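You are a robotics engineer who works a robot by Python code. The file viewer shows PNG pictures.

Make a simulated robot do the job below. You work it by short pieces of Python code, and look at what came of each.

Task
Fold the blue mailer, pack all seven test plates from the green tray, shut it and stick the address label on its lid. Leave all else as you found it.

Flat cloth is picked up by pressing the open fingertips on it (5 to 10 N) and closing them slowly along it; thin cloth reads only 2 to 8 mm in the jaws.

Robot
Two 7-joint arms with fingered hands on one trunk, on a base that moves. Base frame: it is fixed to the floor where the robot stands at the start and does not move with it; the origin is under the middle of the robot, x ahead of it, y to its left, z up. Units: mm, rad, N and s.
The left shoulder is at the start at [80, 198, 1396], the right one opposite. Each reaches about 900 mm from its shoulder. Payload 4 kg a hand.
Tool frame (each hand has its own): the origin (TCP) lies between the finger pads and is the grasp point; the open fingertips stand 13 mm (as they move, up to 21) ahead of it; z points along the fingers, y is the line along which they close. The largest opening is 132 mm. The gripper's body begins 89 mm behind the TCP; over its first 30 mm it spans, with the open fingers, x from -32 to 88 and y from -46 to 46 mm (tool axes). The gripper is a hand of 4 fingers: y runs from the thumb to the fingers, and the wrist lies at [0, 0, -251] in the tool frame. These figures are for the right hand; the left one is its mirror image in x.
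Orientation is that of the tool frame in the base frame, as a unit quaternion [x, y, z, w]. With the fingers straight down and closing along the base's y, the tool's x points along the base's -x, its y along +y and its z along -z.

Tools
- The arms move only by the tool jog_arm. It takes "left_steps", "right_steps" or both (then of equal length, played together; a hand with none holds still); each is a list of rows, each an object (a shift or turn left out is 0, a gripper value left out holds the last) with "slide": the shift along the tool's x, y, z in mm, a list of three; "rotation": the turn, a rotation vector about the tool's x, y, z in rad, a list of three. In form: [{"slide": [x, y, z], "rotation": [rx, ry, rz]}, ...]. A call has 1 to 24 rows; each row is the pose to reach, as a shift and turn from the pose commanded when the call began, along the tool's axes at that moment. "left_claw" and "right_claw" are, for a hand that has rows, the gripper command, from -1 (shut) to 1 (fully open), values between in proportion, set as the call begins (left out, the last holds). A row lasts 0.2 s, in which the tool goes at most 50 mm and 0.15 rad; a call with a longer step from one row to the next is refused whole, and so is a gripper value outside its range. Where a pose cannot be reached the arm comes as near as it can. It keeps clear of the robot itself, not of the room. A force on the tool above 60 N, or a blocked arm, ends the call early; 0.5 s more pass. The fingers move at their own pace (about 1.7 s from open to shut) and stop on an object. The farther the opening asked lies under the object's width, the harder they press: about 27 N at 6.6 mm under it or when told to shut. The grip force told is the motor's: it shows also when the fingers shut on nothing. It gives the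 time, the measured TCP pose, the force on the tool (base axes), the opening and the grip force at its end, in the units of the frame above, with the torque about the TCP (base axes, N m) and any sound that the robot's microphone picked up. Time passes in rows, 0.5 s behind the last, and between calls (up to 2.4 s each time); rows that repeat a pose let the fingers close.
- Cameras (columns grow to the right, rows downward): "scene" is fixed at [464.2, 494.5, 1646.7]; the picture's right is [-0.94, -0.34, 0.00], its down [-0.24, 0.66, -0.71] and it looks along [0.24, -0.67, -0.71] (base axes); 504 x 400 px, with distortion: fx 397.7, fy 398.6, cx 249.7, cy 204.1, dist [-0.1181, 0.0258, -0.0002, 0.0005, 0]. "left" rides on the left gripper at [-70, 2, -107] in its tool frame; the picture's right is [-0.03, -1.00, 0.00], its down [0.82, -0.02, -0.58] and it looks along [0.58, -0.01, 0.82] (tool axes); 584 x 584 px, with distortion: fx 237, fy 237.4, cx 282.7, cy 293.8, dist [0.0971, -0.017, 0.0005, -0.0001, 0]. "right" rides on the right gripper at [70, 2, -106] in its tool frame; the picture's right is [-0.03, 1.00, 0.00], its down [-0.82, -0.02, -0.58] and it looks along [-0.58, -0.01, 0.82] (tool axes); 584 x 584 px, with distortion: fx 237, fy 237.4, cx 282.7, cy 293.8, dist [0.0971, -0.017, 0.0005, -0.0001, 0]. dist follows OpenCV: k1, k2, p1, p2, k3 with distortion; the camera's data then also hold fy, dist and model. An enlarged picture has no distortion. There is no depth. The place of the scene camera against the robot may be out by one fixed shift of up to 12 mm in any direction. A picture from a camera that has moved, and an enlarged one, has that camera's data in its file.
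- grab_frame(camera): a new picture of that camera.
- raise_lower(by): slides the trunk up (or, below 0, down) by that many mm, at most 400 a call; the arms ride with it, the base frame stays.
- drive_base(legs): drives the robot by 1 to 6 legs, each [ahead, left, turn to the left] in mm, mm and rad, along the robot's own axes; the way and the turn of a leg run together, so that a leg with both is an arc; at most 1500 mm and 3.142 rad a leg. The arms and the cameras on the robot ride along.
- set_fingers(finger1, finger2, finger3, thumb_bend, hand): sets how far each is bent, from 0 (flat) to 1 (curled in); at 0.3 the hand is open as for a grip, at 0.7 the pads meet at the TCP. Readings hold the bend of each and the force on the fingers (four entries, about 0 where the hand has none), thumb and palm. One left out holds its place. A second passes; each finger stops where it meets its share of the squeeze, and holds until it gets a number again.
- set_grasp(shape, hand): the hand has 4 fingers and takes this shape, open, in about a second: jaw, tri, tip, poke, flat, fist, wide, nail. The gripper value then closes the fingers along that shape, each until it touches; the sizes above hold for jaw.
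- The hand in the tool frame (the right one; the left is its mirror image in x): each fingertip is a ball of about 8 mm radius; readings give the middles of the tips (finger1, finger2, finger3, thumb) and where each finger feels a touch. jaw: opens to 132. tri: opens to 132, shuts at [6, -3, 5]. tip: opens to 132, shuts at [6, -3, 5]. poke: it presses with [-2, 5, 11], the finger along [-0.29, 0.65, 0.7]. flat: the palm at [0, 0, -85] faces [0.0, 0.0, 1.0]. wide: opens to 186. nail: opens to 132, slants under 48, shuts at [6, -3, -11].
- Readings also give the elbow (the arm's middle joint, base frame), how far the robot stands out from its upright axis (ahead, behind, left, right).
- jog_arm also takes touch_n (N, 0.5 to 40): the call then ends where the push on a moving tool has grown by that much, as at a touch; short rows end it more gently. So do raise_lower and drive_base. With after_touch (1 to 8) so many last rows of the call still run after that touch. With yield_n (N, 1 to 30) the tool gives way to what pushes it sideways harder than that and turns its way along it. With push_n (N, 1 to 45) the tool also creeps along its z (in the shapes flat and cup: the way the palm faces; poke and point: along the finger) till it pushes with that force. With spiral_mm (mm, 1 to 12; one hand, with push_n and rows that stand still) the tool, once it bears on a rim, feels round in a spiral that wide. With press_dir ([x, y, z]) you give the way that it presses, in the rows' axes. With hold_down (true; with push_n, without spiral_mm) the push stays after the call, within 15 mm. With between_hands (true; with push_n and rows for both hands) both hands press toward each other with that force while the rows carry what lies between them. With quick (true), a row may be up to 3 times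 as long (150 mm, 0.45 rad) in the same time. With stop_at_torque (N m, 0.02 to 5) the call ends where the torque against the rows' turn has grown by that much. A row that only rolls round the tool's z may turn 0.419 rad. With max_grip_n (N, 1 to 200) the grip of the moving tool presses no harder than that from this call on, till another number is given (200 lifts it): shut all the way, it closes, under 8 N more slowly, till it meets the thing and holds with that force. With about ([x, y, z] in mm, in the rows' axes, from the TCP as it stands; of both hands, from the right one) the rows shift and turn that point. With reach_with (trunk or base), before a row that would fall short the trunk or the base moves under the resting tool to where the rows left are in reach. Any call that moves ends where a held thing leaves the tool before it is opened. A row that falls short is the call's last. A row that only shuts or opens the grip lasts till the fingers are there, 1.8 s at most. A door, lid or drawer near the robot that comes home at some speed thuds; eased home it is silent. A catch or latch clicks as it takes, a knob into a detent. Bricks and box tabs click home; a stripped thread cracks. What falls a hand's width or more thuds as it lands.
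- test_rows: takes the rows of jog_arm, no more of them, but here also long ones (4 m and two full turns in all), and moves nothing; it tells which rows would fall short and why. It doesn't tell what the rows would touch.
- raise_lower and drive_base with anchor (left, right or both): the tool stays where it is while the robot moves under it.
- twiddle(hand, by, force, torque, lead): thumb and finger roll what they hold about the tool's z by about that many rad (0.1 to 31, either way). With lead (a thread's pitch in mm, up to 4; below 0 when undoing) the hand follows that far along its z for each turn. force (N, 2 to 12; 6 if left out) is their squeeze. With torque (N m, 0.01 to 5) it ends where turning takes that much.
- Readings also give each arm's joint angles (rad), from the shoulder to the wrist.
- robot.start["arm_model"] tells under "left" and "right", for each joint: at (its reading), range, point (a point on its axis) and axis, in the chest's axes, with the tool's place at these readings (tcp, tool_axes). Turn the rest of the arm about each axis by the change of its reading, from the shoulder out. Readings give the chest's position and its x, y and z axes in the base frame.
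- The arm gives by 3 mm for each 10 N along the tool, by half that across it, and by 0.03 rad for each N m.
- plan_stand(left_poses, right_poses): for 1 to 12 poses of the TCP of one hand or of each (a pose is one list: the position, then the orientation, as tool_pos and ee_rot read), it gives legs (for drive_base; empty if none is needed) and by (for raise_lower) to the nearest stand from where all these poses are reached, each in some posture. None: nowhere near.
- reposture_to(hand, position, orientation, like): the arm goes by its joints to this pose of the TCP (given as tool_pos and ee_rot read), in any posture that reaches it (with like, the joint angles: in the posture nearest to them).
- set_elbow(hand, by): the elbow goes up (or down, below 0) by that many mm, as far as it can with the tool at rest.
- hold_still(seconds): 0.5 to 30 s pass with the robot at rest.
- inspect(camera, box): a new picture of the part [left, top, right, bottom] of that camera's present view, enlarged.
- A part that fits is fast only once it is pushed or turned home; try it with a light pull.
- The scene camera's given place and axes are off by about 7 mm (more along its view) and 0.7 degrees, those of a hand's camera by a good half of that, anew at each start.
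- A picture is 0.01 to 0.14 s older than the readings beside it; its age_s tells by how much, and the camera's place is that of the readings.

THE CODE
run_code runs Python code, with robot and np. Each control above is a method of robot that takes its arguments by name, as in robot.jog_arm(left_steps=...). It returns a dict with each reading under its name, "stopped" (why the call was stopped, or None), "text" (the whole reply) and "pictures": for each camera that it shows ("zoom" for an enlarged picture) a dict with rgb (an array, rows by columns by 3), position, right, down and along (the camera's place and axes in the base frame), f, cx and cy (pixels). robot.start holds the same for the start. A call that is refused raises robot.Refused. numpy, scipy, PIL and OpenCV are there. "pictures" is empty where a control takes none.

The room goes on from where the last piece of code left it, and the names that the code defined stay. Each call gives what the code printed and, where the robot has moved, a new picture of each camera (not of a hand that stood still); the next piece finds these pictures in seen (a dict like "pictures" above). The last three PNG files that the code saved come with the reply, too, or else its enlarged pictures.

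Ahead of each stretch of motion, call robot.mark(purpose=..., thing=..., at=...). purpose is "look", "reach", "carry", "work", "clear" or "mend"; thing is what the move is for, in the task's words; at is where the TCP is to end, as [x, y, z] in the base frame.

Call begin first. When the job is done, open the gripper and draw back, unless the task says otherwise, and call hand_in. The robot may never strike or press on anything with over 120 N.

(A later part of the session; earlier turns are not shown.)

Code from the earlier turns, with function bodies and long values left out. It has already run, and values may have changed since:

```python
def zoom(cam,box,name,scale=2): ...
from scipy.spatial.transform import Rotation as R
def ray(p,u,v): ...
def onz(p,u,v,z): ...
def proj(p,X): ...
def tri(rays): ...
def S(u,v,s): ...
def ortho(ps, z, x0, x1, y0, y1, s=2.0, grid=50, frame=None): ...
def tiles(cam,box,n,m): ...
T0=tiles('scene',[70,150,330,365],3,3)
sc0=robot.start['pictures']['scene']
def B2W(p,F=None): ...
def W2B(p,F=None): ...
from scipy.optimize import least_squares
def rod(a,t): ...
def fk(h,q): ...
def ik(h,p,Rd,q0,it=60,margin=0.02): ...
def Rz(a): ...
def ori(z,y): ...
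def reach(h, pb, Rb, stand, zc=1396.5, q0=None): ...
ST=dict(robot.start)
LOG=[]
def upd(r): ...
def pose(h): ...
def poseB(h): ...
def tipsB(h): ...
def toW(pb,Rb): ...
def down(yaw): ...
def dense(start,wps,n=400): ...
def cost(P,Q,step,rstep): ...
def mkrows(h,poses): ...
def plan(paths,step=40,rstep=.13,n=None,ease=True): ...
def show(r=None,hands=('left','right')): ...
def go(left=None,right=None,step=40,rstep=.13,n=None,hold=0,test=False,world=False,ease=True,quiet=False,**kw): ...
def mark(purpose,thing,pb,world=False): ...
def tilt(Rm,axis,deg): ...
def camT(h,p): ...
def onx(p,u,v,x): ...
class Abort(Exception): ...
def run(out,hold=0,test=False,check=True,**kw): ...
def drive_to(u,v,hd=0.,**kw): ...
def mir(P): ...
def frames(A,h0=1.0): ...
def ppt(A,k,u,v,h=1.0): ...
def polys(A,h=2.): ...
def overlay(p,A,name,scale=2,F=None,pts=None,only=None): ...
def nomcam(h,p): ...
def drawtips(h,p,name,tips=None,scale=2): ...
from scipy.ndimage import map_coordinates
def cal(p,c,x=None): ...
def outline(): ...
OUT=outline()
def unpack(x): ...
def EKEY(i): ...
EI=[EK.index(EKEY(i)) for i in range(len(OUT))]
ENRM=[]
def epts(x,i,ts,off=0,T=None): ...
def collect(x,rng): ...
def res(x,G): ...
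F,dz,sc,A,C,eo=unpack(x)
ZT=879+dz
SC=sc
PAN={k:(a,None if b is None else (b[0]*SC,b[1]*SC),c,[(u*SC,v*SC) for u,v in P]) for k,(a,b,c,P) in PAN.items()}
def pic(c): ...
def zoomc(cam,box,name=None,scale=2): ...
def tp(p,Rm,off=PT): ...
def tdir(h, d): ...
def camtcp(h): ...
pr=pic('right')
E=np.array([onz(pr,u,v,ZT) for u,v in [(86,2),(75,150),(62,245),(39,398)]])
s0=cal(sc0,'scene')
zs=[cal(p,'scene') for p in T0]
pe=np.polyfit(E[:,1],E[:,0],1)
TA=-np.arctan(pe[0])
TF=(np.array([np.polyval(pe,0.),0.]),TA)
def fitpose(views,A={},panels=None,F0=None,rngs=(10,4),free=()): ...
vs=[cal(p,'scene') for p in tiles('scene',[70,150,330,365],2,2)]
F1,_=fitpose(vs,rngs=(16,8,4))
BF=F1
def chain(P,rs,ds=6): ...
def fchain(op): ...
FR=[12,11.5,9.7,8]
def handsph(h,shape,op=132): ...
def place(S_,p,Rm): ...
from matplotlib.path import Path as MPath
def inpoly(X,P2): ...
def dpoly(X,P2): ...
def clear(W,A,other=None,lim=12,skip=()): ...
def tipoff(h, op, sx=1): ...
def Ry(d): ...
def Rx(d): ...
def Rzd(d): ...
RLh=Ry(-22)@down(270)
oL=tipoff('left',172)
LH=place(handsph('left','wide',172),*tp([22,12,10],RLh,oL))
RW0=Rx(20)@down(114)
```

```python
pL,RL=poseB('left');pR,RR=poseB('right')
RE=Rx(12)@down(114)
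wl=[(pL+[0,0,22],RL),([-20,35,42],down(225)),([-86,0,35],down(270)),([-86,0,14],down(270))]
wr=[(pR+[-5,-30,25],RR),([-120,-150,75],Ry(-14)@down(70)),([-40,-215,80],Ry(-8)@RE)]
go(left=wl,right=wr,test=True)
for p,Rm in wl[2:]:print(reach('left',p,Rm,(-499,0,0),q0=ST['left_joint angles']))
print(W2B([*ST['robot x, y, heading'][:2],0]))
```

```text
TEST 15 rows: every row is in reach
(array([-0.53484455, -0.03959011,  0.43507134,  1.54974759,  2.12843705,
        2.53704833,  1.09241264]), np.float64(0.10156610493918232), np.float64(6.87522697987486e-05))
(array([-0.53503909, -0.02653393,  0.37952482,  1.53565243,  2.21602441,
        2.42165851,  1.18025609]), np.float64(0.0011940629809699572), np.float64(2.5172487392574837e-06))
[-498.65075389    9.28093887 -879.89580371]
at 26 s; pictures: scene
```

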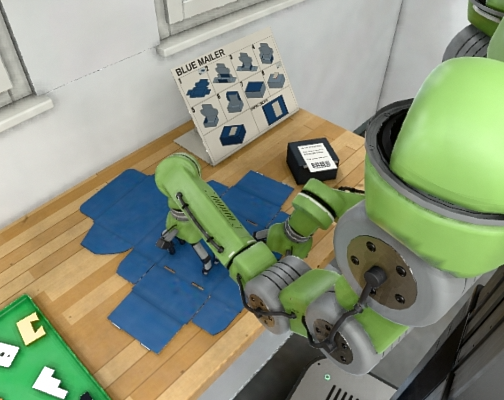

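```python
mark('reach','blue mailer base',[-86,0,5])
go(left=wl[:3],right=wr,left_claw=1)
r=upd(robot.set_grasp(shape='wide',hand='left'));print(r['left_fingertips'],r['left_opening'])
go(left=[([-86,0,15],down(270))],left_claw=0.82,step=12)
print(ST['left_fingertips'],tipsB('left').round(1))
```

```text
stopped: None | t 30.2
  > left joints allow a turn about the tool's z of: [4.363, -1.92]
  > right joints allow a turn about the tool's z of: [3.142, -3.142]
left B [-91.3   1.9  19.3] z [ 0.    0.01 -1.  ] y [-0.01 -1.   -0.01] F [-0.2 -0.2  0.7] open 131.8 ff [0.1, 0.0, 0.0, 0.0, 0.1, 0.0] q [-0.56 -0.05  0.4   1.58  2.14  2.51  1.14]
right B [ -40.  -213.4   80.1] z [ 0.14  0.21 -0.97] y [-0.43  0.89  0.14] F [-0.5 -0.8 -1.4] open 0.0 ff [0.0, 0.0, 0.1, 0.0, 0.1, 0.0] q [ 0.21 -0.24  0.72  1.58  2.37  2.56 -0.  ]
[[-18.1, 101.0, -12.0], [17.5, 101.1, -12.1], [18.8, -101.1, -11.8], [-18.4, -100.7, -13.8]] 185.7
stopped: None | t 31.8
  > left joints allow a turn about the tool's z of: [4.363, -1.92]
left B [-84.8  -1.9  14.7] z [-0.   -0.01 -1.  ] y [-0.   -1.    0.01] F [0.2 0.9 0.3] open 172.1 ff [0.0, 0.1, 0.0, 0.1, 0.1, 0.0] q [-0.54 -0.02  0.38  1.57  2.18  2.48  1.17]
[[-18.2, 93.2, -7.3], [17.7, 94.0, -7.5], [17.7, -93.9, -6.9], [-18.6, -93.3, -8.5]] [[-103.   -95.    22.6]
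 [ -67.1  -95.8   22.8]
 [ -67.1   92.1   21. ]
 [-103.4   91.5   22.7]]
at 32 s; pictures: scene, right, left
```

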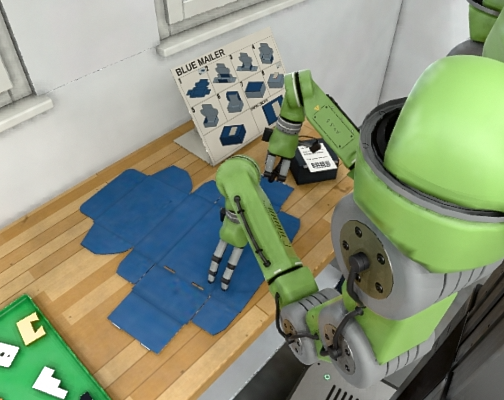

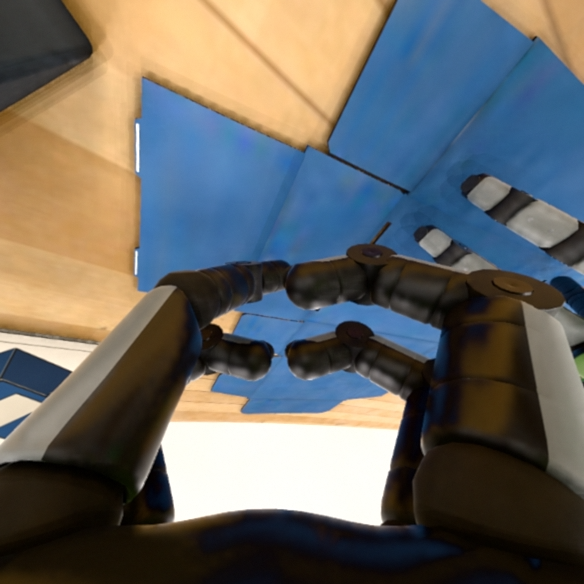

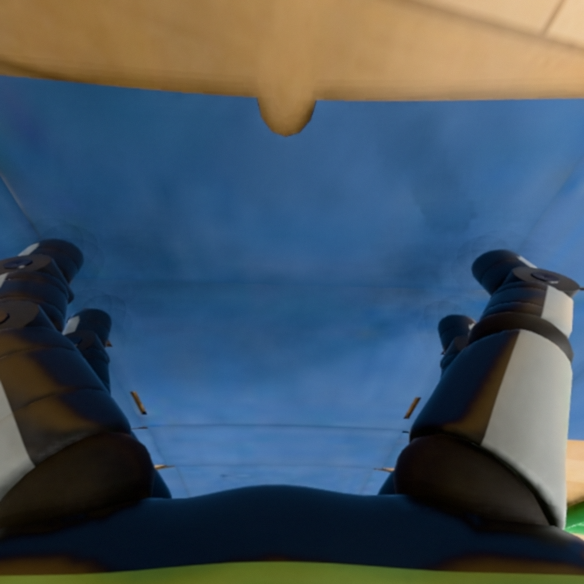

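```python
mark('carry','blue mailer blank',B2W([0,85,3],TF),world=True)
r=go(left=[([-85,0,4],down(270))],n=3,push_n=8,hold_down=True)
print(tipsB('left').round(1))
x,y,th=ST['robot x, y, heading'];rel=W2B([x,y,0])[:2];relh=th-BF[1]
Fold=BF;BF=(B2W([85,85,0],TF)[:2],TA)
drive_to(rel[0],rel[1],relh)
vs=[cal(p,'scene') for p in tiles('scene',[110,170,400,400],2,2)]
overlay(pic('scene'),{},'a.png');overlay(pic('left'),{},'b.png',1.5)
```

```text
stopped: None | t 32.9
  > left joints allow a turn about the tool's z of: [4.363, -1.745]
left B [-85.    1.1   1.4] z [ 0.01  0.   -1.  ] y [ 0. -1. -0.] F [-2.   0.1 15.2] open 169.7 ff [4.3, 4.6, 4.0, 0.0, 2.4, 0.0] q [-0.55 -0.    0.33  1.56  2.23  2.39  1.23]
[[-102.9  -92.2    8.5]
 [ -66.2  -92.     8.6]
 [ -67.7   94.2    8.9]
 [-104.    94.3    9.9]]
stopped: None | t 35.2
left B [-85.4  -1.3   4.5] z [ 0.01 -0.   -1.  ] y [ 0.01 -1.    0.  ] F [-4.4  2.8 19.9] open 166.0 ff [4.7, 5.9, 5.5, 0.1, 3.4, 0.0] q [-0.54 -0.01  0.34  1.56  2.23  2.4   1.22]
right B [ -42.  -215.9   80.8] z [ 0.13  0.21 -0.97] y [-0.43  0.89  0.13] F [-0.4  0.1 -0.4] open 0.0 ff [0.0, 0.1, 0.1, 0.0, 0.0, 0.0] q [ 0.21 -0.24  0.72  1.58  2.37  2.56 -0.  ]
base B [-501.2    7.6] -0.014
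at 35 s; pictures: scene, right, left, a.png, b.png
```

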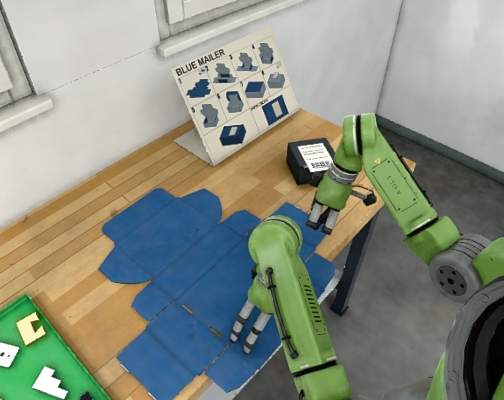

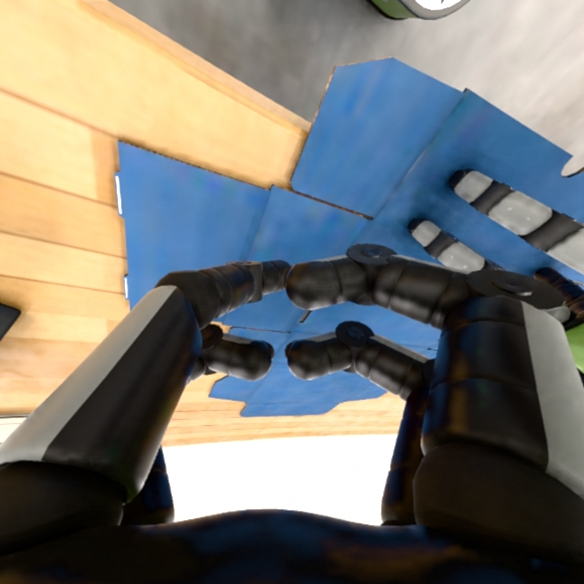

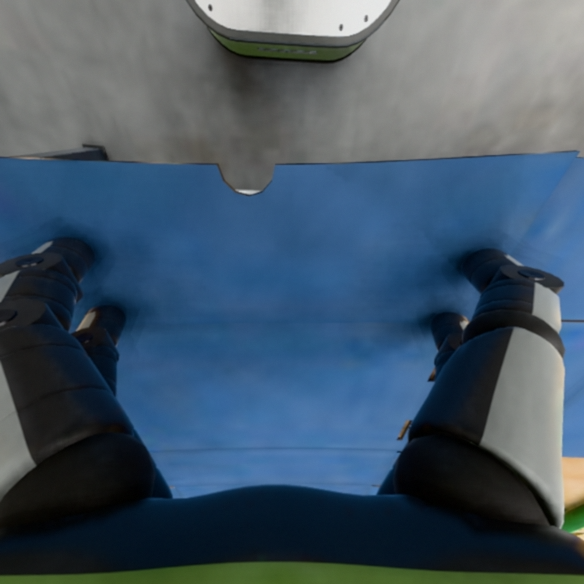

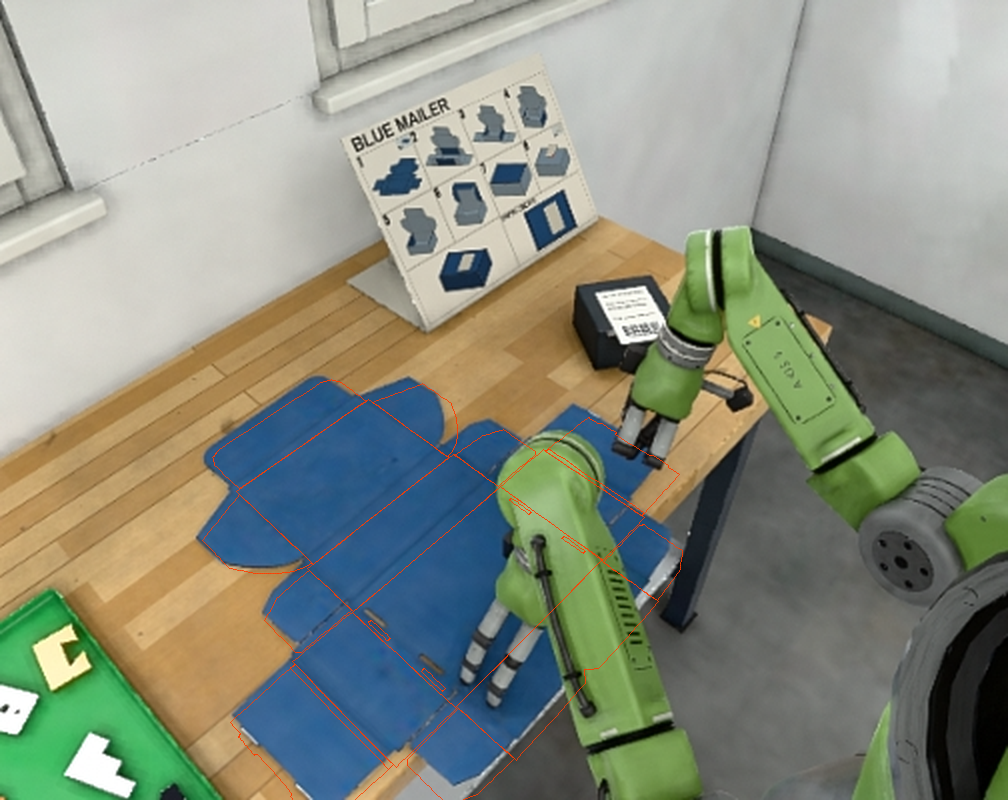

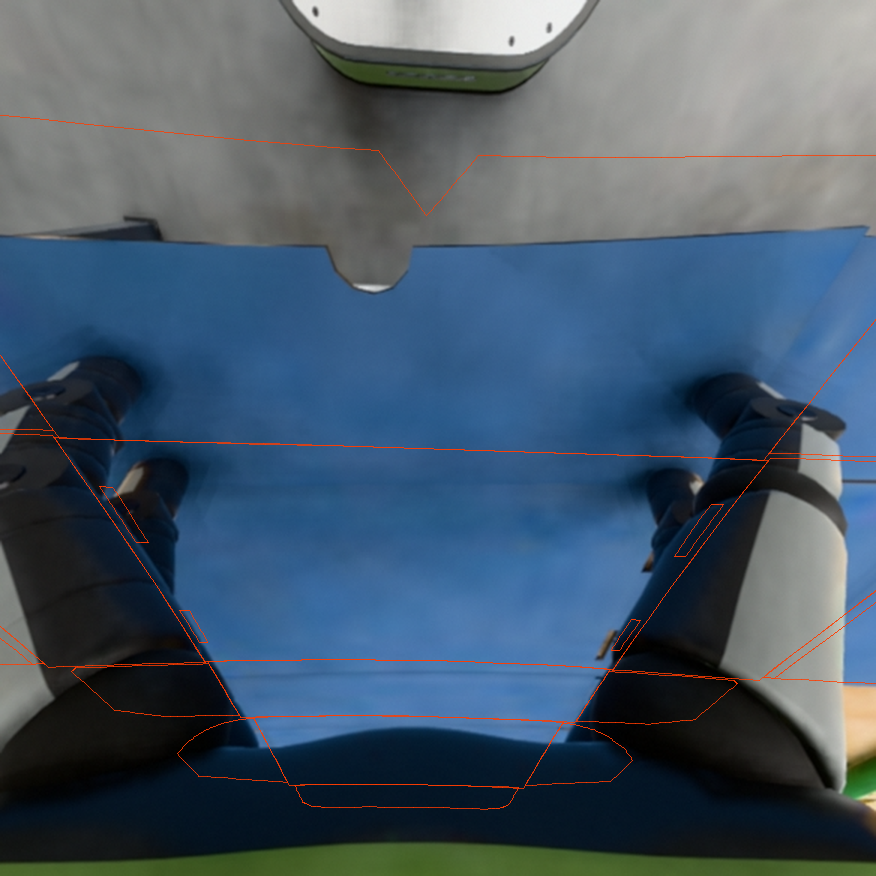

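```python
F2,A2=fitpose(vs,F0=(BF[0]+Rz(TA)[:2,:2]@[18,5],TA+0.03),rngs=(20,10,4),free=('F',))
def inT(F):print('table frame',W2B([*F[0],0],TF)[:2].round(1),round(np.degrees(F[1]-TA),2))
inT(F2);BF=F2
show(None);print(tipsB('left').round(1))
print(LOG[-2]['text']);print(LOG[-1]['left_gripper_force'],LOG[-1]['chest position'])
overlay(pic('left'),A2,'a.png',1.5);overlay(pic('right'),A2,'b.png',1.5)
```

```text
fit 24 edges rms 0.29 shift [ -5.4 -12.8] turn deg 0.83 {'F': np.float64(1.5)}
table frame [102.9  76.1] 2.55
left B [-102.9   12.2    4.5] z [ 0.01 -0.   -1.  ] y [-0.04 -1.    0.  ] F [-4.3  3.  19.9] open 166.0 ff [4.7, 5.9, 5.5, 0.1, 3.4, 0.0] q [-0.54 -0.01  0.34  1.56  2.23  2.4   1.22]
right B [ -69.1 -204.1   80.8] z [ 0.14  0.2  -0.97] y [-0.39  0.91  0.13] F [-0.4  0.1 -0.4] open 0.0 ff [0.0, 0.1, 0.1, 0.0, 0.0, 0.0] q [ 0.21 -0.24  0.72  1.58  2.37  2.56 -0.  ]
[[-124.4  -77.3   10.3]
 [ -88.8  -77.1    9.7]
 [ -82.3  103.4    9.6]
 [-118.1  104.4   10.1]]
time: 32.9
left_tool_pos: [676.3, -38.2, 881.3]
left_ee_rot: [0.994, -0.109, 0.003, 0.0]
left_force: [-1.9, 0.5, 15.2]
left_still pressing with: 8
left_moment: [-0.25, 0.02, 0.0]
left_opening: 169.7
left_gripper_force: 0.1
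left_shape: wide
left_bend: [0.12, 0.12, 0.13, 0.0]
left_finger forces: [4.3, 4.6, 4.0, 0.0, 2.4, 0.0]
left_fingertips: [[-18.2, 93.2, -7.3], [18.5, 93.1, -7.1], [17.7, -93.1, -7.3], [-18.6, -93.3, -8.5]]
left_touch: [[-17.9, 93.5, -2.0], [17.7, 94.0, -0.9], [17.9, -92.2, -1.1], [-19.8, -93.1, -0.3]]
left_joint angles: [-0.545, -0.005, 0.332, 1.555, 2.232, 2.393, 1.23]
left_elbow: [462.3, 176.1, 1073.9]
right_tool_pos: [671.5, -258.1, 959.7]
right_ee_rot: [-0.103, 0.987, 0.078, 0.1]
right_force: [0.0, 0.7, 0.6]
right_moment: [0.0, 0.02, 0.01]
right_opening: 0.0
right_gripper_force: 0.1
right_shape: poke
right_bend: [0.8, 0.81, 0.81, 0.31]
right_finger forces: [0.0, 0.1, 0.0, 0.0, 0.0, 0.0]
right_fingertips: [[17.8, 10.9, -33.6], [-18.7, 10.4, -33.4], [-17.4, -10.2, -33.6], [0.0, -0.3, 4.8]]
right_joint angles: [0.206, -0.237, 0.714, 1.576, 2.372, 2.553, -0.003]
right_elbow: [367.4, -175.7, 1092.3]
left joints allow a turn about the tool's z of: [4.363, -1.745]
trunk travel left (down, up): [-799.0, 41.0]
robot x, y, heading: [274.6, 61.1, -0.24]
stands out: [512.0, 275.0, 290.0, 326.0]
chest position: [275.8, 64.0, 1390.2]
chest axes: [[0.9708, -0.2398, 0.0003], [0.2398, 0.9708, 0.0004], [-0.0004, -0.0003, 1.0]]
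1.0 [188.5, 247.0, 1390.4]
at 35 s; pictures: a.png, b.png
```

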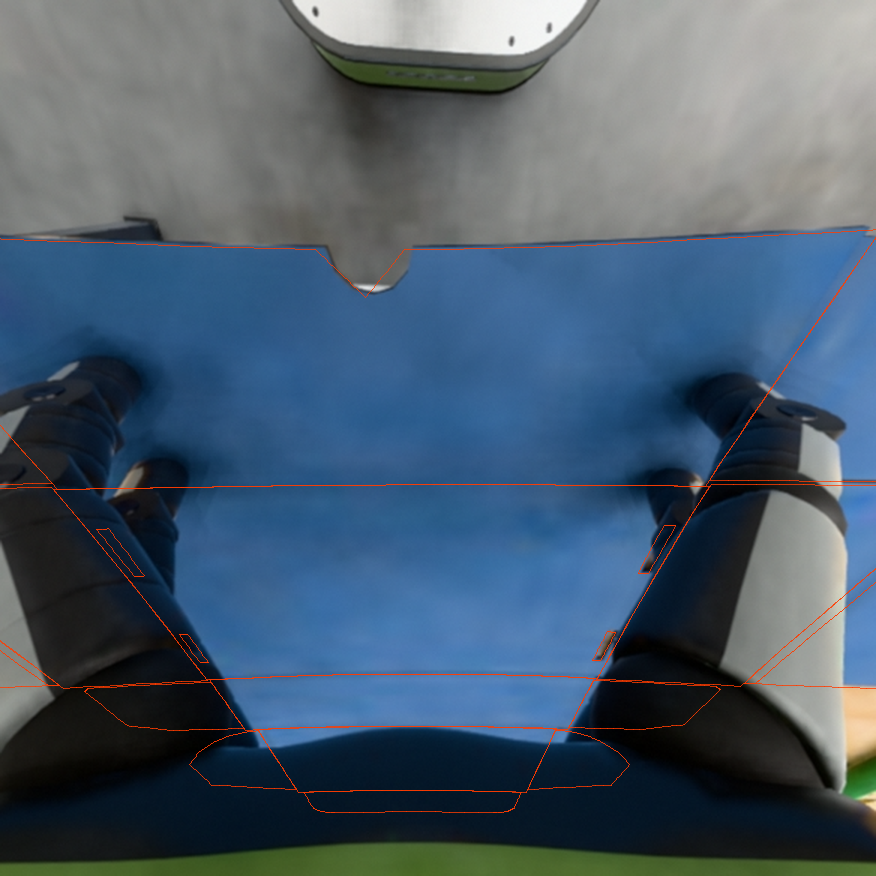

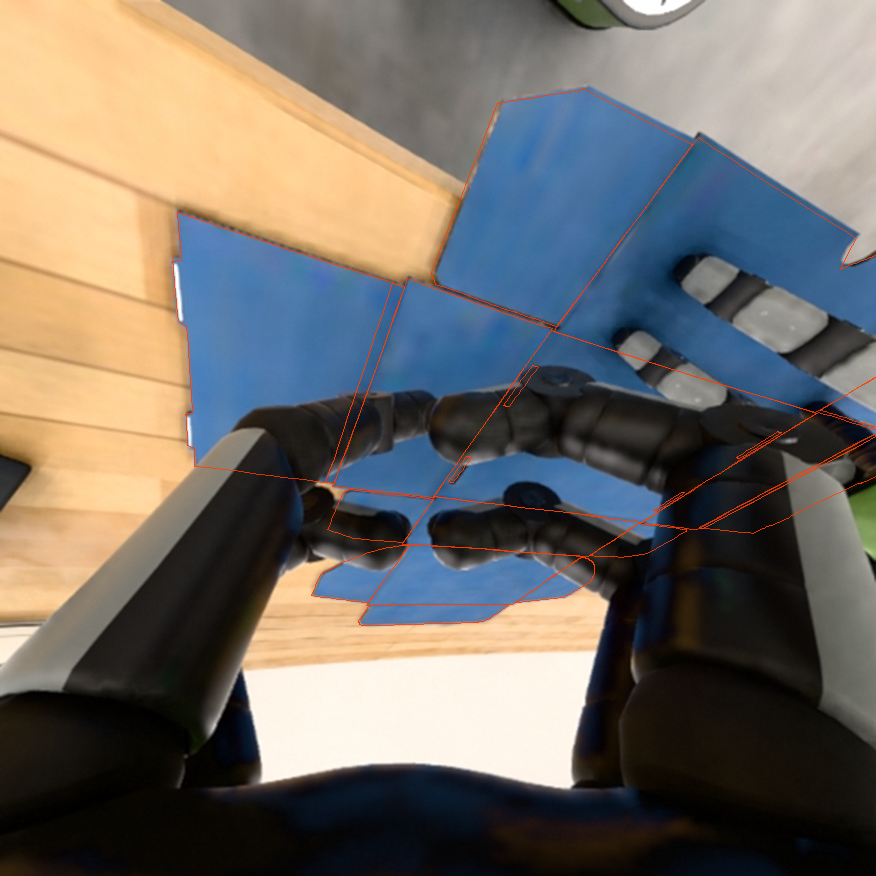

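```python
pL,RL=poseB('left')
mark('carry','blue mailer blank',B2W([-8,76,3],TF),world=True)
go(left=[(pL+[3,0,24],RL),([-55,2,28],down(270)),([-45,0,22],down(270))],step=25)
go(left=[([-47,0,7],down(270))],step=8)
p0,R0=pose('left');p1=B2W([-8,76,0],TF);p1[2]=p0[2];R1=Rz(TA)@down(270)
o=plan({'left':[(p1,R1)]},step=8);o['left']=[(p0,R0)]*3+o['left']
r=run(o,hold=1,push_n=8);show(r)
vs=[cal(p,'scene') for p in tiles('scene',[110,170,400,400],2,2)]
BF,A2=fitpose(vs,F0=(B2W([44,76,0],TF)[:2],TA),rngs=(20,10,4),free=('F',));inT(BF)
print(tipsB('left').round(1))
overlay(pic('left'),A2,'a.png',1.5);overlay(pic('right'),A2,'b.png',1.5)
```

```text
stopped: None | t 36.7
  > left joints allow a turn about the tool's z of: [4.363, -1.745]
left B [-44.2  -0.1  19.4] z [-0.  0. -1.] y [-0. -1. -0.] F [-0.7 -0.1  0.6] open 168.0 ff [0.0, 0.1, 0.0, 0.0, 0.1, 0.0] q [-0.49  0.18  0.31  1.38  2.23  2.4   1.21]
stopped: None | t 37.6
  > left joints allow a turn about the tool's z of: [4.363, -1.745]
left B [-47.6   0.7   7.5] z [ 0. -0. -1.] y [ 0. -1.  0.] F [-0.2  0.5  0.2] open 168.0 ff [0.0, 0.0, 0.1, 0.1, 0.0, 0.0] q [-0.5   0.18  0.28  1.39  2.27  2.34  1.26]
stopped: None | t 40.7
  > left joints allow a turn about the tool's z of: [4.363, -1.745]
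left B [-109.4    2.     2.5] z [ 0.  0. -1.] y [-0.04 -1.    0.  ] F [2.8 0.2 7. ] open 168.9 ff [1.7, 2.4, 2.1, 0.0, 1.5, 0.0] q [-0.57 -0.    0.33  1.56  2.23  2.41  1.24]
right B [ -67.5 -203.8   80.1] z [ 0.14  0.21 -0.97] y [-0.39  0.91  0.14] F [ 0.1 -0.3 -0.1] open 0.0 ff [0.0, 0.0, 0.0, 0.0, 0.0, 0.1] q [ 0.21 -0.24  0.72  1.58  2.37  2.56 -0.  ]
fit 0 edges rms 0.0 shift [-553.3  220.8] turn deg 0.68 {'F': np.float64(-0.0)}
table frame [-551.7   66.8] 0.68
[[525.3 -92.7   8.8]
 [562.5 -93.   10.2]
 [564.1  93.    9.8]
 [528.1  92.6   9.6]]
at 41 s; pictures: scene, left, a.png, b.png
```

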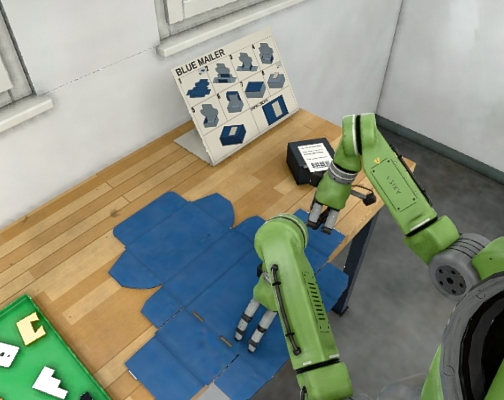

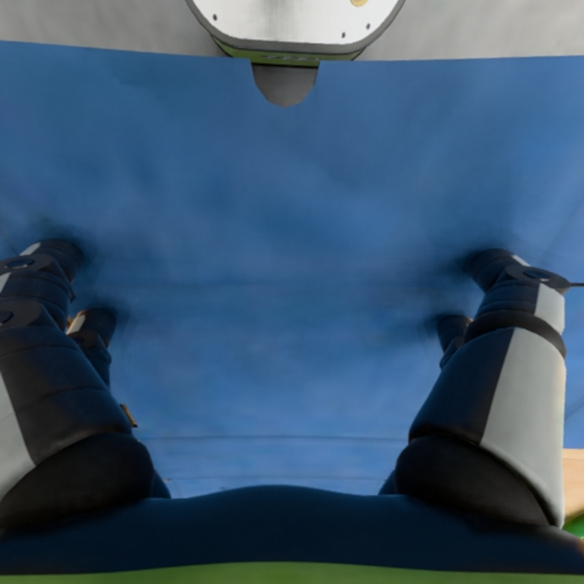

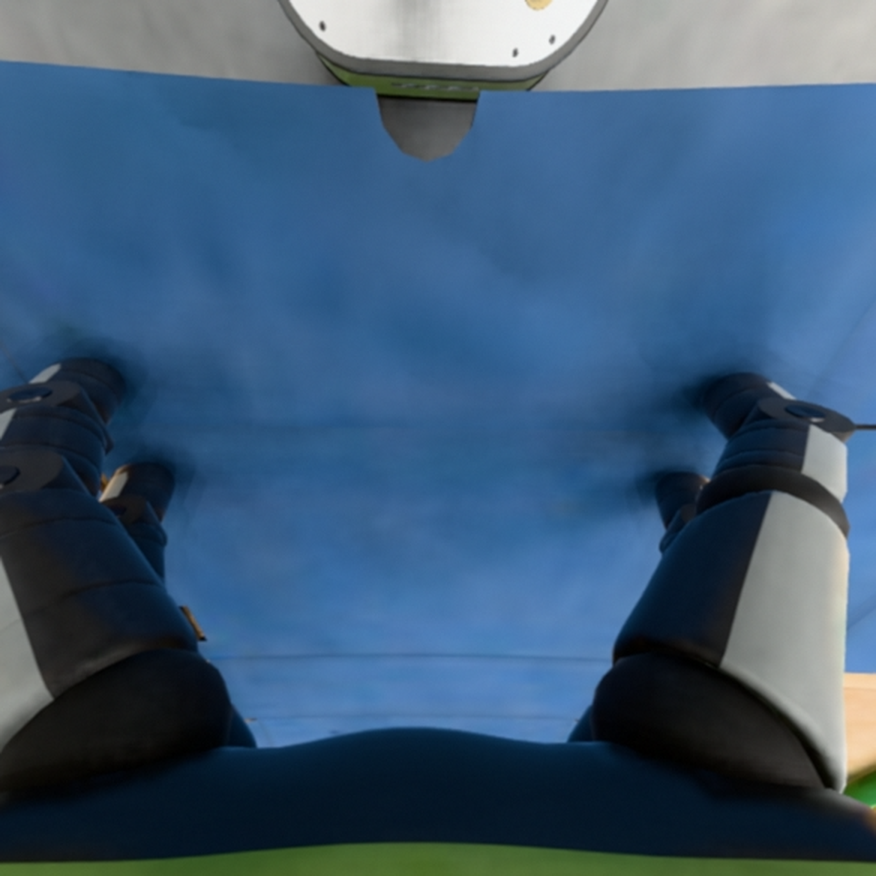

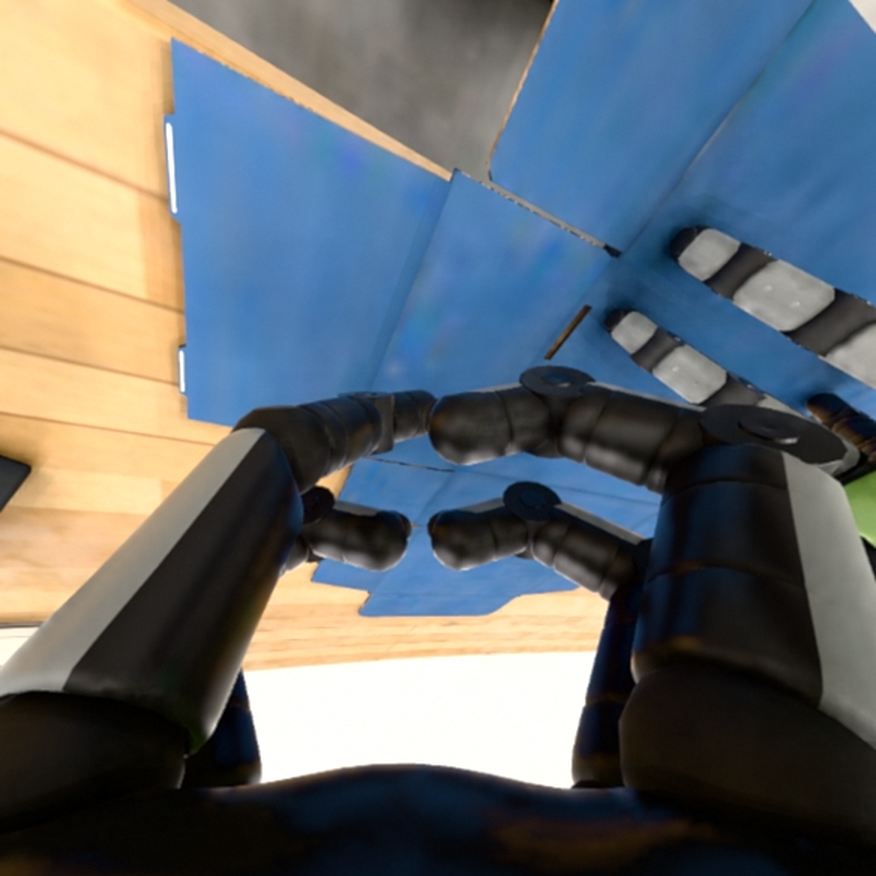

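```python
BF,A2=fitpose(vs,F0=(B2W([68,76,0],TF)[:2],TA+.02),rngs=(20,10,4),free=('F',));inT(BF)
print(tipsB('left').round(1));print(LOG[-1]['text'])
overlay(pic('left'),A2,'a.png',1.5);overlay(pic('right'),A2,'b.png',1.5)
pz=zoomc('right',[390,130,500,240],'c.png',1.5)
```

```text
fit 21 edges rms 0.33 shift [ 1.4 -2.4] turn deg -0.53 {'F': np.float64(-3.0)}
table frame [70.2 74.3] 0.61
[[-96.5 -93.    8.8]
 [-59.3 -93.3  10.2]
 [-57.9  92.7   9.8]
 [-93.9  92.3   9.6]]
time: 40.7
left_tool_pos: [558.5, 70.0, 882.4]
left_ee_rot: [0.981, -0.196, 0.0, 0.0]
left_force: [2.7, -0.8, 7.0]
left_moment: [-0.04, -0.04, -0.02]
left_opening: 168.9
left_gripper_force: 0.0
left_shape: wide
left_bend: [0.12, 0.12, 0.12, 0.03]
left_finger forces: [1.7, 2.4, 2.1, 0.0, 1.5, 0.0]
left_fingertips: [[-19.0, 92.9, -6.3], [18.2, 92.8, -7.7], [17.8, -93.2, -7.3], [-18.2, -92.4, -7.1]]
left_touch: [[-17.7, 93.2, -0.2], [17.3, 92.6, -1.1], [17.6, -93.7, -1.0], [-17.5, -93.6, -0.5]]
left_joint angles: [-0.572, -0.005, 0.333, 1.555, 2.227, 2.407, 1.243]
left_elbow: [385.9, 321.5, 1073.5]
right_tool_pos: [527.1, -137.6, 960.0]
right_ee_rot: [-0.02, 0.992, 0.071, 0.104]
right_force: [0.0, -0.3, -0.1]
right_moment: [0.01, 0.0, 0.0]
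right_opening: 0.0
right_gripper_force: 0.1
right_shape: poke
right_bend: [0.8, 0.81, 0.81, 0.31]
right_finger forces: [0.0, 0.0, 0.0, 0.0, 0.0, 0.1]
right_fingertips: [[17.8, 10.9, -33.6], [-18.7, 10.4, -33.4], [-17.4, -10.2, -33.6], [0.0, -0.3, 4.8]]
right_joint angles: [0.206, -0.241, 0.717, 1.578, 2.37, 2.557, -0.005]
right_elbow: [238.9, -7.2, 1095.5]
left joints allow a turn about the tool's z of: [4.363, -1.745]
trunk travel left (down, up): [-799.0, 41.0]
robot x, y, heading: [187.8, 245.7, -0.409]
stands out: [514.0, 275.0, 290.0, 326.0]
chest position: [190.3, 244.4, 1390.0]
chest axes: [[0.9177, -0.3973, -0.0015], [0.3973, 0.9177, 0.0008], [0.001, -0.0013, 1.0]]
at 41 s; pictures: a.png, b.png, c.png
```

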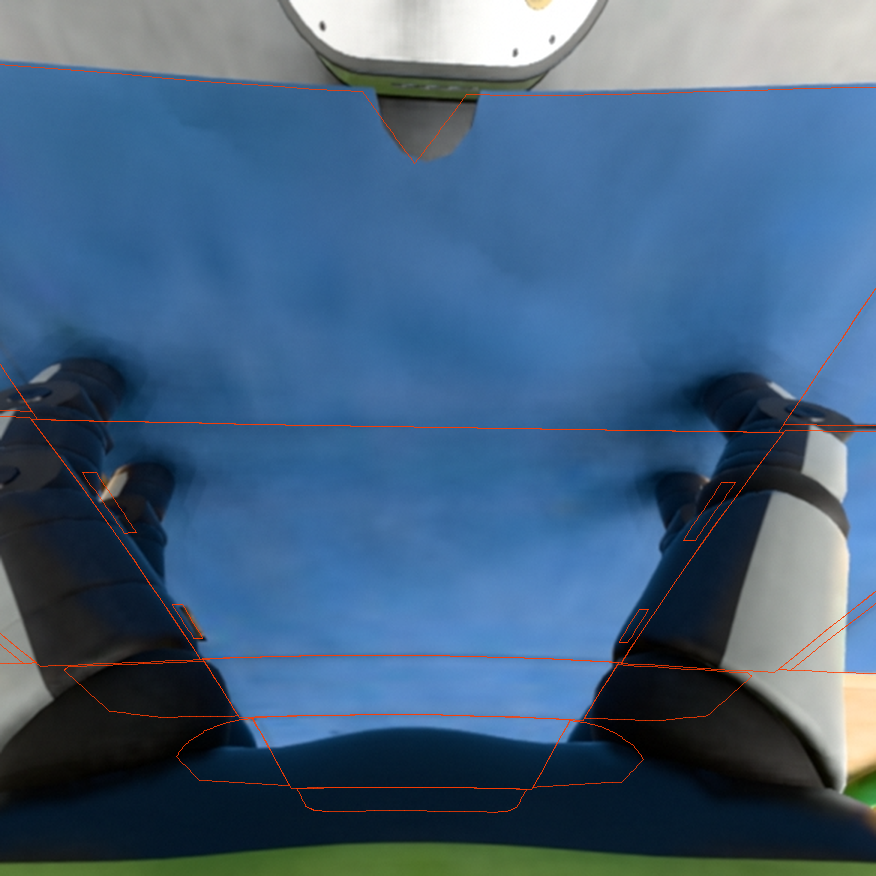

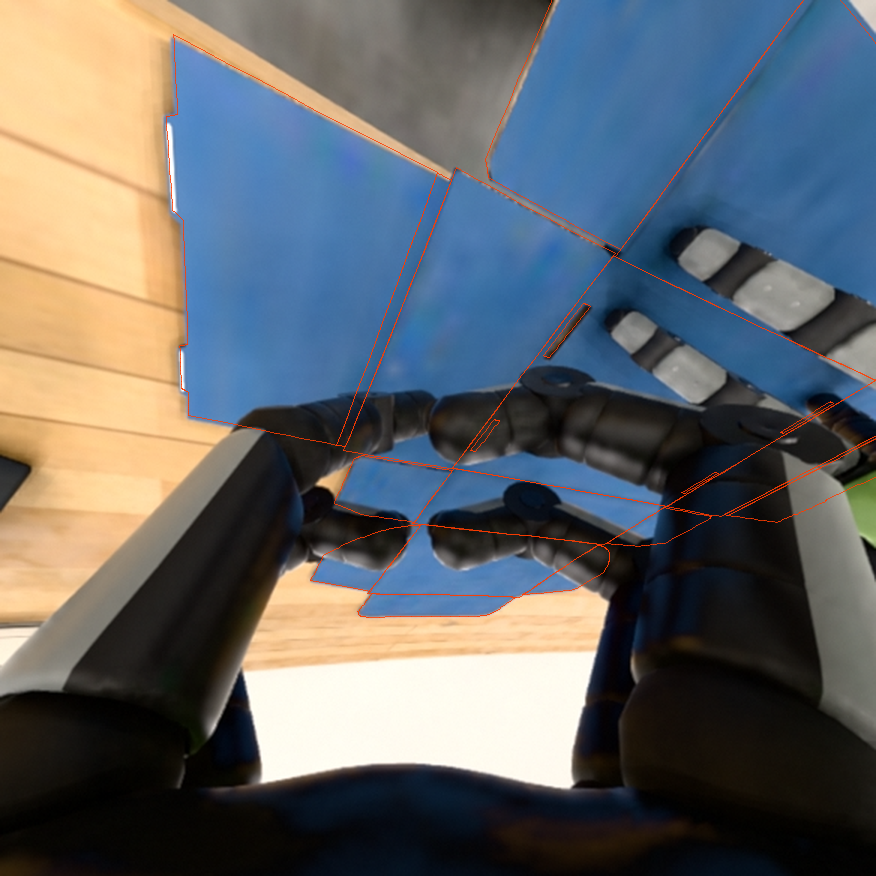

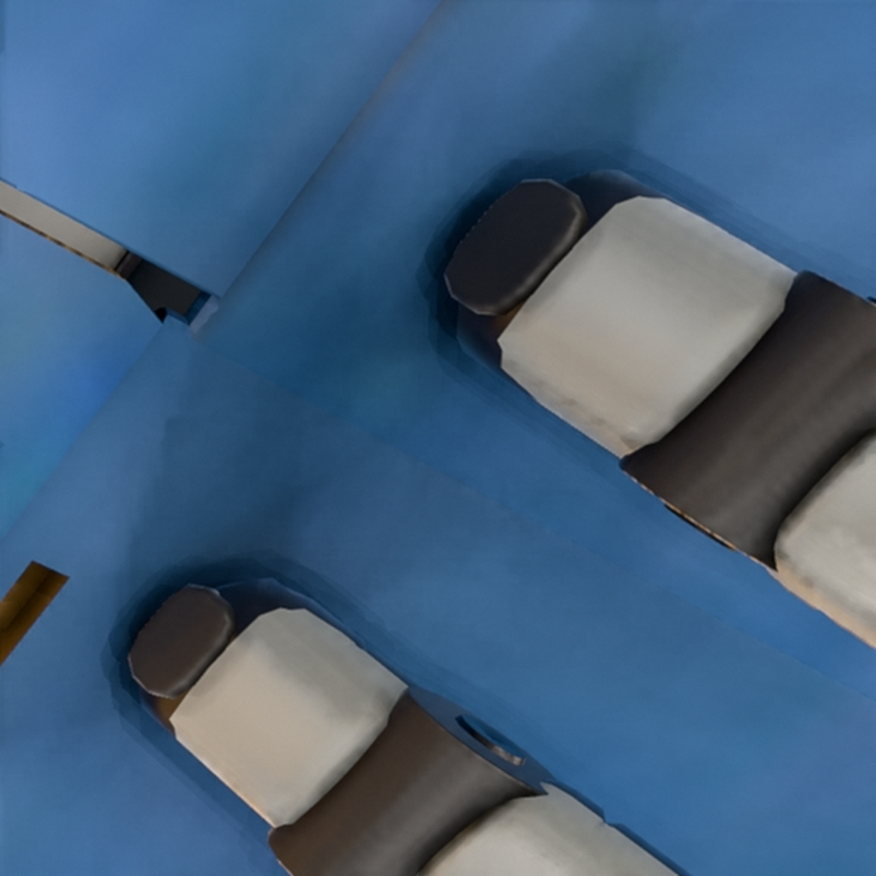

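```python
LH=place(handsph('left','wide',169),np.array([22,12,2.5]),down(270))
RF=Ry(-32)@down(36)
def farc(a,rho=64,v=-92):return ppt({'F':a},'F',-79-rho,v,1-9.5)
for a in(-8,0,30,60,90,105,118):
    p,Rm=tp(farc(a),RF);W=place(handsph('right','poke'),p,Rm)
    q,e,_=reach('right',p,Rm,(-486,20,0),1390,q0=[-.6,-.4,.2,2.2,2.2,2,2.5])
    print(a,farc(a).round(),clear(W,{'F':max(a,0)},LH),'| L',clear(LH,{'F':a},skip=['base']),round(e),q.round(1))
pL,RL=poseB('left');pR,RR=poseB('right')
wl=[(pL+[3,0,20],RL),([5,10,24],down(270)),([22,12,14],down(270))]
wr=[([-130,-170,70],Ry(-22)@down(75)),tp([-182,-105,25],RF),tp([-176,-92,-14],RF)]
go(left=wl,right=wr,test=True);print(pR)
```

```text
-8 [-141.  -92.  -17.] f1-F:6 f3-F:1 f3-eFR:2 th-F:3 | L f3-SL:8 th-SL:8 0 [-0.6 -0.6 -0.   2.2  2.4  1.4  2.7]
0 [-143.  -92.   -8.] f3-F:8 f3-eFR:8 th-F:-3 | L f3-SL:8 th-SL:8 0 [-0.6 -0.6  0.   2.3  2.4  1.5  2.7]
30 [-139.  -92.   25.] f1-F:8 f3-F:9 f3-eFR:11 th-F:1 | L f3-SL:8 th-SL:8 0 [-0.6 -0.6  0.1  2.3  2.4  1.6  2.6]
60 [-119.  -92.   52.] f1-F:6 th-F:1 | L f3-SL:8 th-SL:8 0 [-0.5 -0.6  0.1  2.3  2.4  1.7  2.5]
90 [-88. -92.  65.] th-F:1 | L f3-SL:8 th-SL:8 0 [-0.4 -0.5  0.2  2.3  2.4  1.8  2.4]
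105 [-72. -92.  65.] th-F:1 | L f3-SL:8 th-SL:8 0 [-0.4 -0.4  0.2  2.3  2.4  1.8  2.3]
118 [-57. -92.  62.] th-F:1 | L f3-SL:8 th-SL:8 0 [-0.4 -0.4  0.2  2.2  2.4  1.8  2.3]
TEST 13 rows: every row is in reach
[ -27.83934667 -204.51061448   80.10419629]
at 41 s; pictures: scene
```

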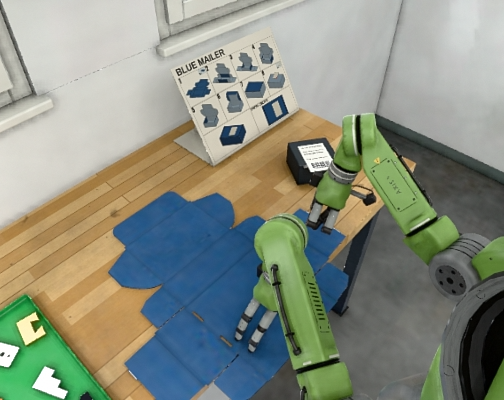

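```python
mark('reach','blue mailer front wall',[-176,-92,-10])
go(left=wl,right=wr)
go(left=[([22,12,5],down(270))],n=3,push_n=14,hold_down=True)
print(tipsB('right')[3])
mark('work','blue mailer front wall',[-62,-92,67])
r=go(right=[tp([-160,-92,-15],RF),tp([-148,-92,-13],RF)]+[tp(farc(a),RF) for a in range(0,61,10)],step=14,hold=3)
overlay(pic('right'),{'F':60},'a.png',1.5);overlay(pic('left'),{'F':60},'b.png',1.5);overlay(pic('scene'),{'F':60},'c.png',2)
```

```text
stopped: None | t 43.8
  > left joints allow a turn about the tool's z of: [4.363, -1.745]
  > right joints allow a turn about the tool's z of: [0.0, -5.934]
left B [20.3 13.2 10.2] z [-0.01  0.   -1.  ] y [-0. -1. -0.] F [-0.4  0.6 -0.7] open 169.7 ff [0.1, 0.0, 0.0, 0.0, 0.1, 0.1] q [-0.43  0.28  0.26  1.28  2.31  2.29  1.19]
right B [-179.5  -90.9  -12. ] z [ 0.53  0.   -0.85] y [0.68 0.59 0.43] F [1.  0.1 0. ] open 0.0 ff [0.1, 0.0, 0.0, 0.0, 0.0, 0.0] q [-0.75 -0.69  0.05  2.26  2.34  1.42  2.9 ]
stopped: None | t 44.9
  > left joints allow a turn about the tool's z of: [4.363, -1.745]
left B [22.  11.5  0.9] z [ 0.01 -0.   -1.  ] y [-0. -1.  0.] F [-6.   3.  18.7] open 169.8 ff [5.4, 4.3, 4.0, 0.0, 5.4, 0.0] q [-0.44  0.29  0.23  1.27  2.35  2.23  1.23]
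[-178.64470564  -91.47463686  -15.28397631]
stopped: None | t 47.8
  > right joints allow a turn about the tool's z of: [0.524, -5.585]
right B [-121.9  -94.1   56.3] z [ 0.53 -0.01 -0.85] y [0.69 0.59 0.42] F [-1.7 -1.8 -3.6] open 0.0 ff [0.1, 0.1, 0.0, 0.0, 3.9, 0.1] q [-0.52 -0.59  0.21  2.3   2.36  1.72  2.46]
at 48 s; pictures: scene, right, left, a.png, b.png, c.png
```

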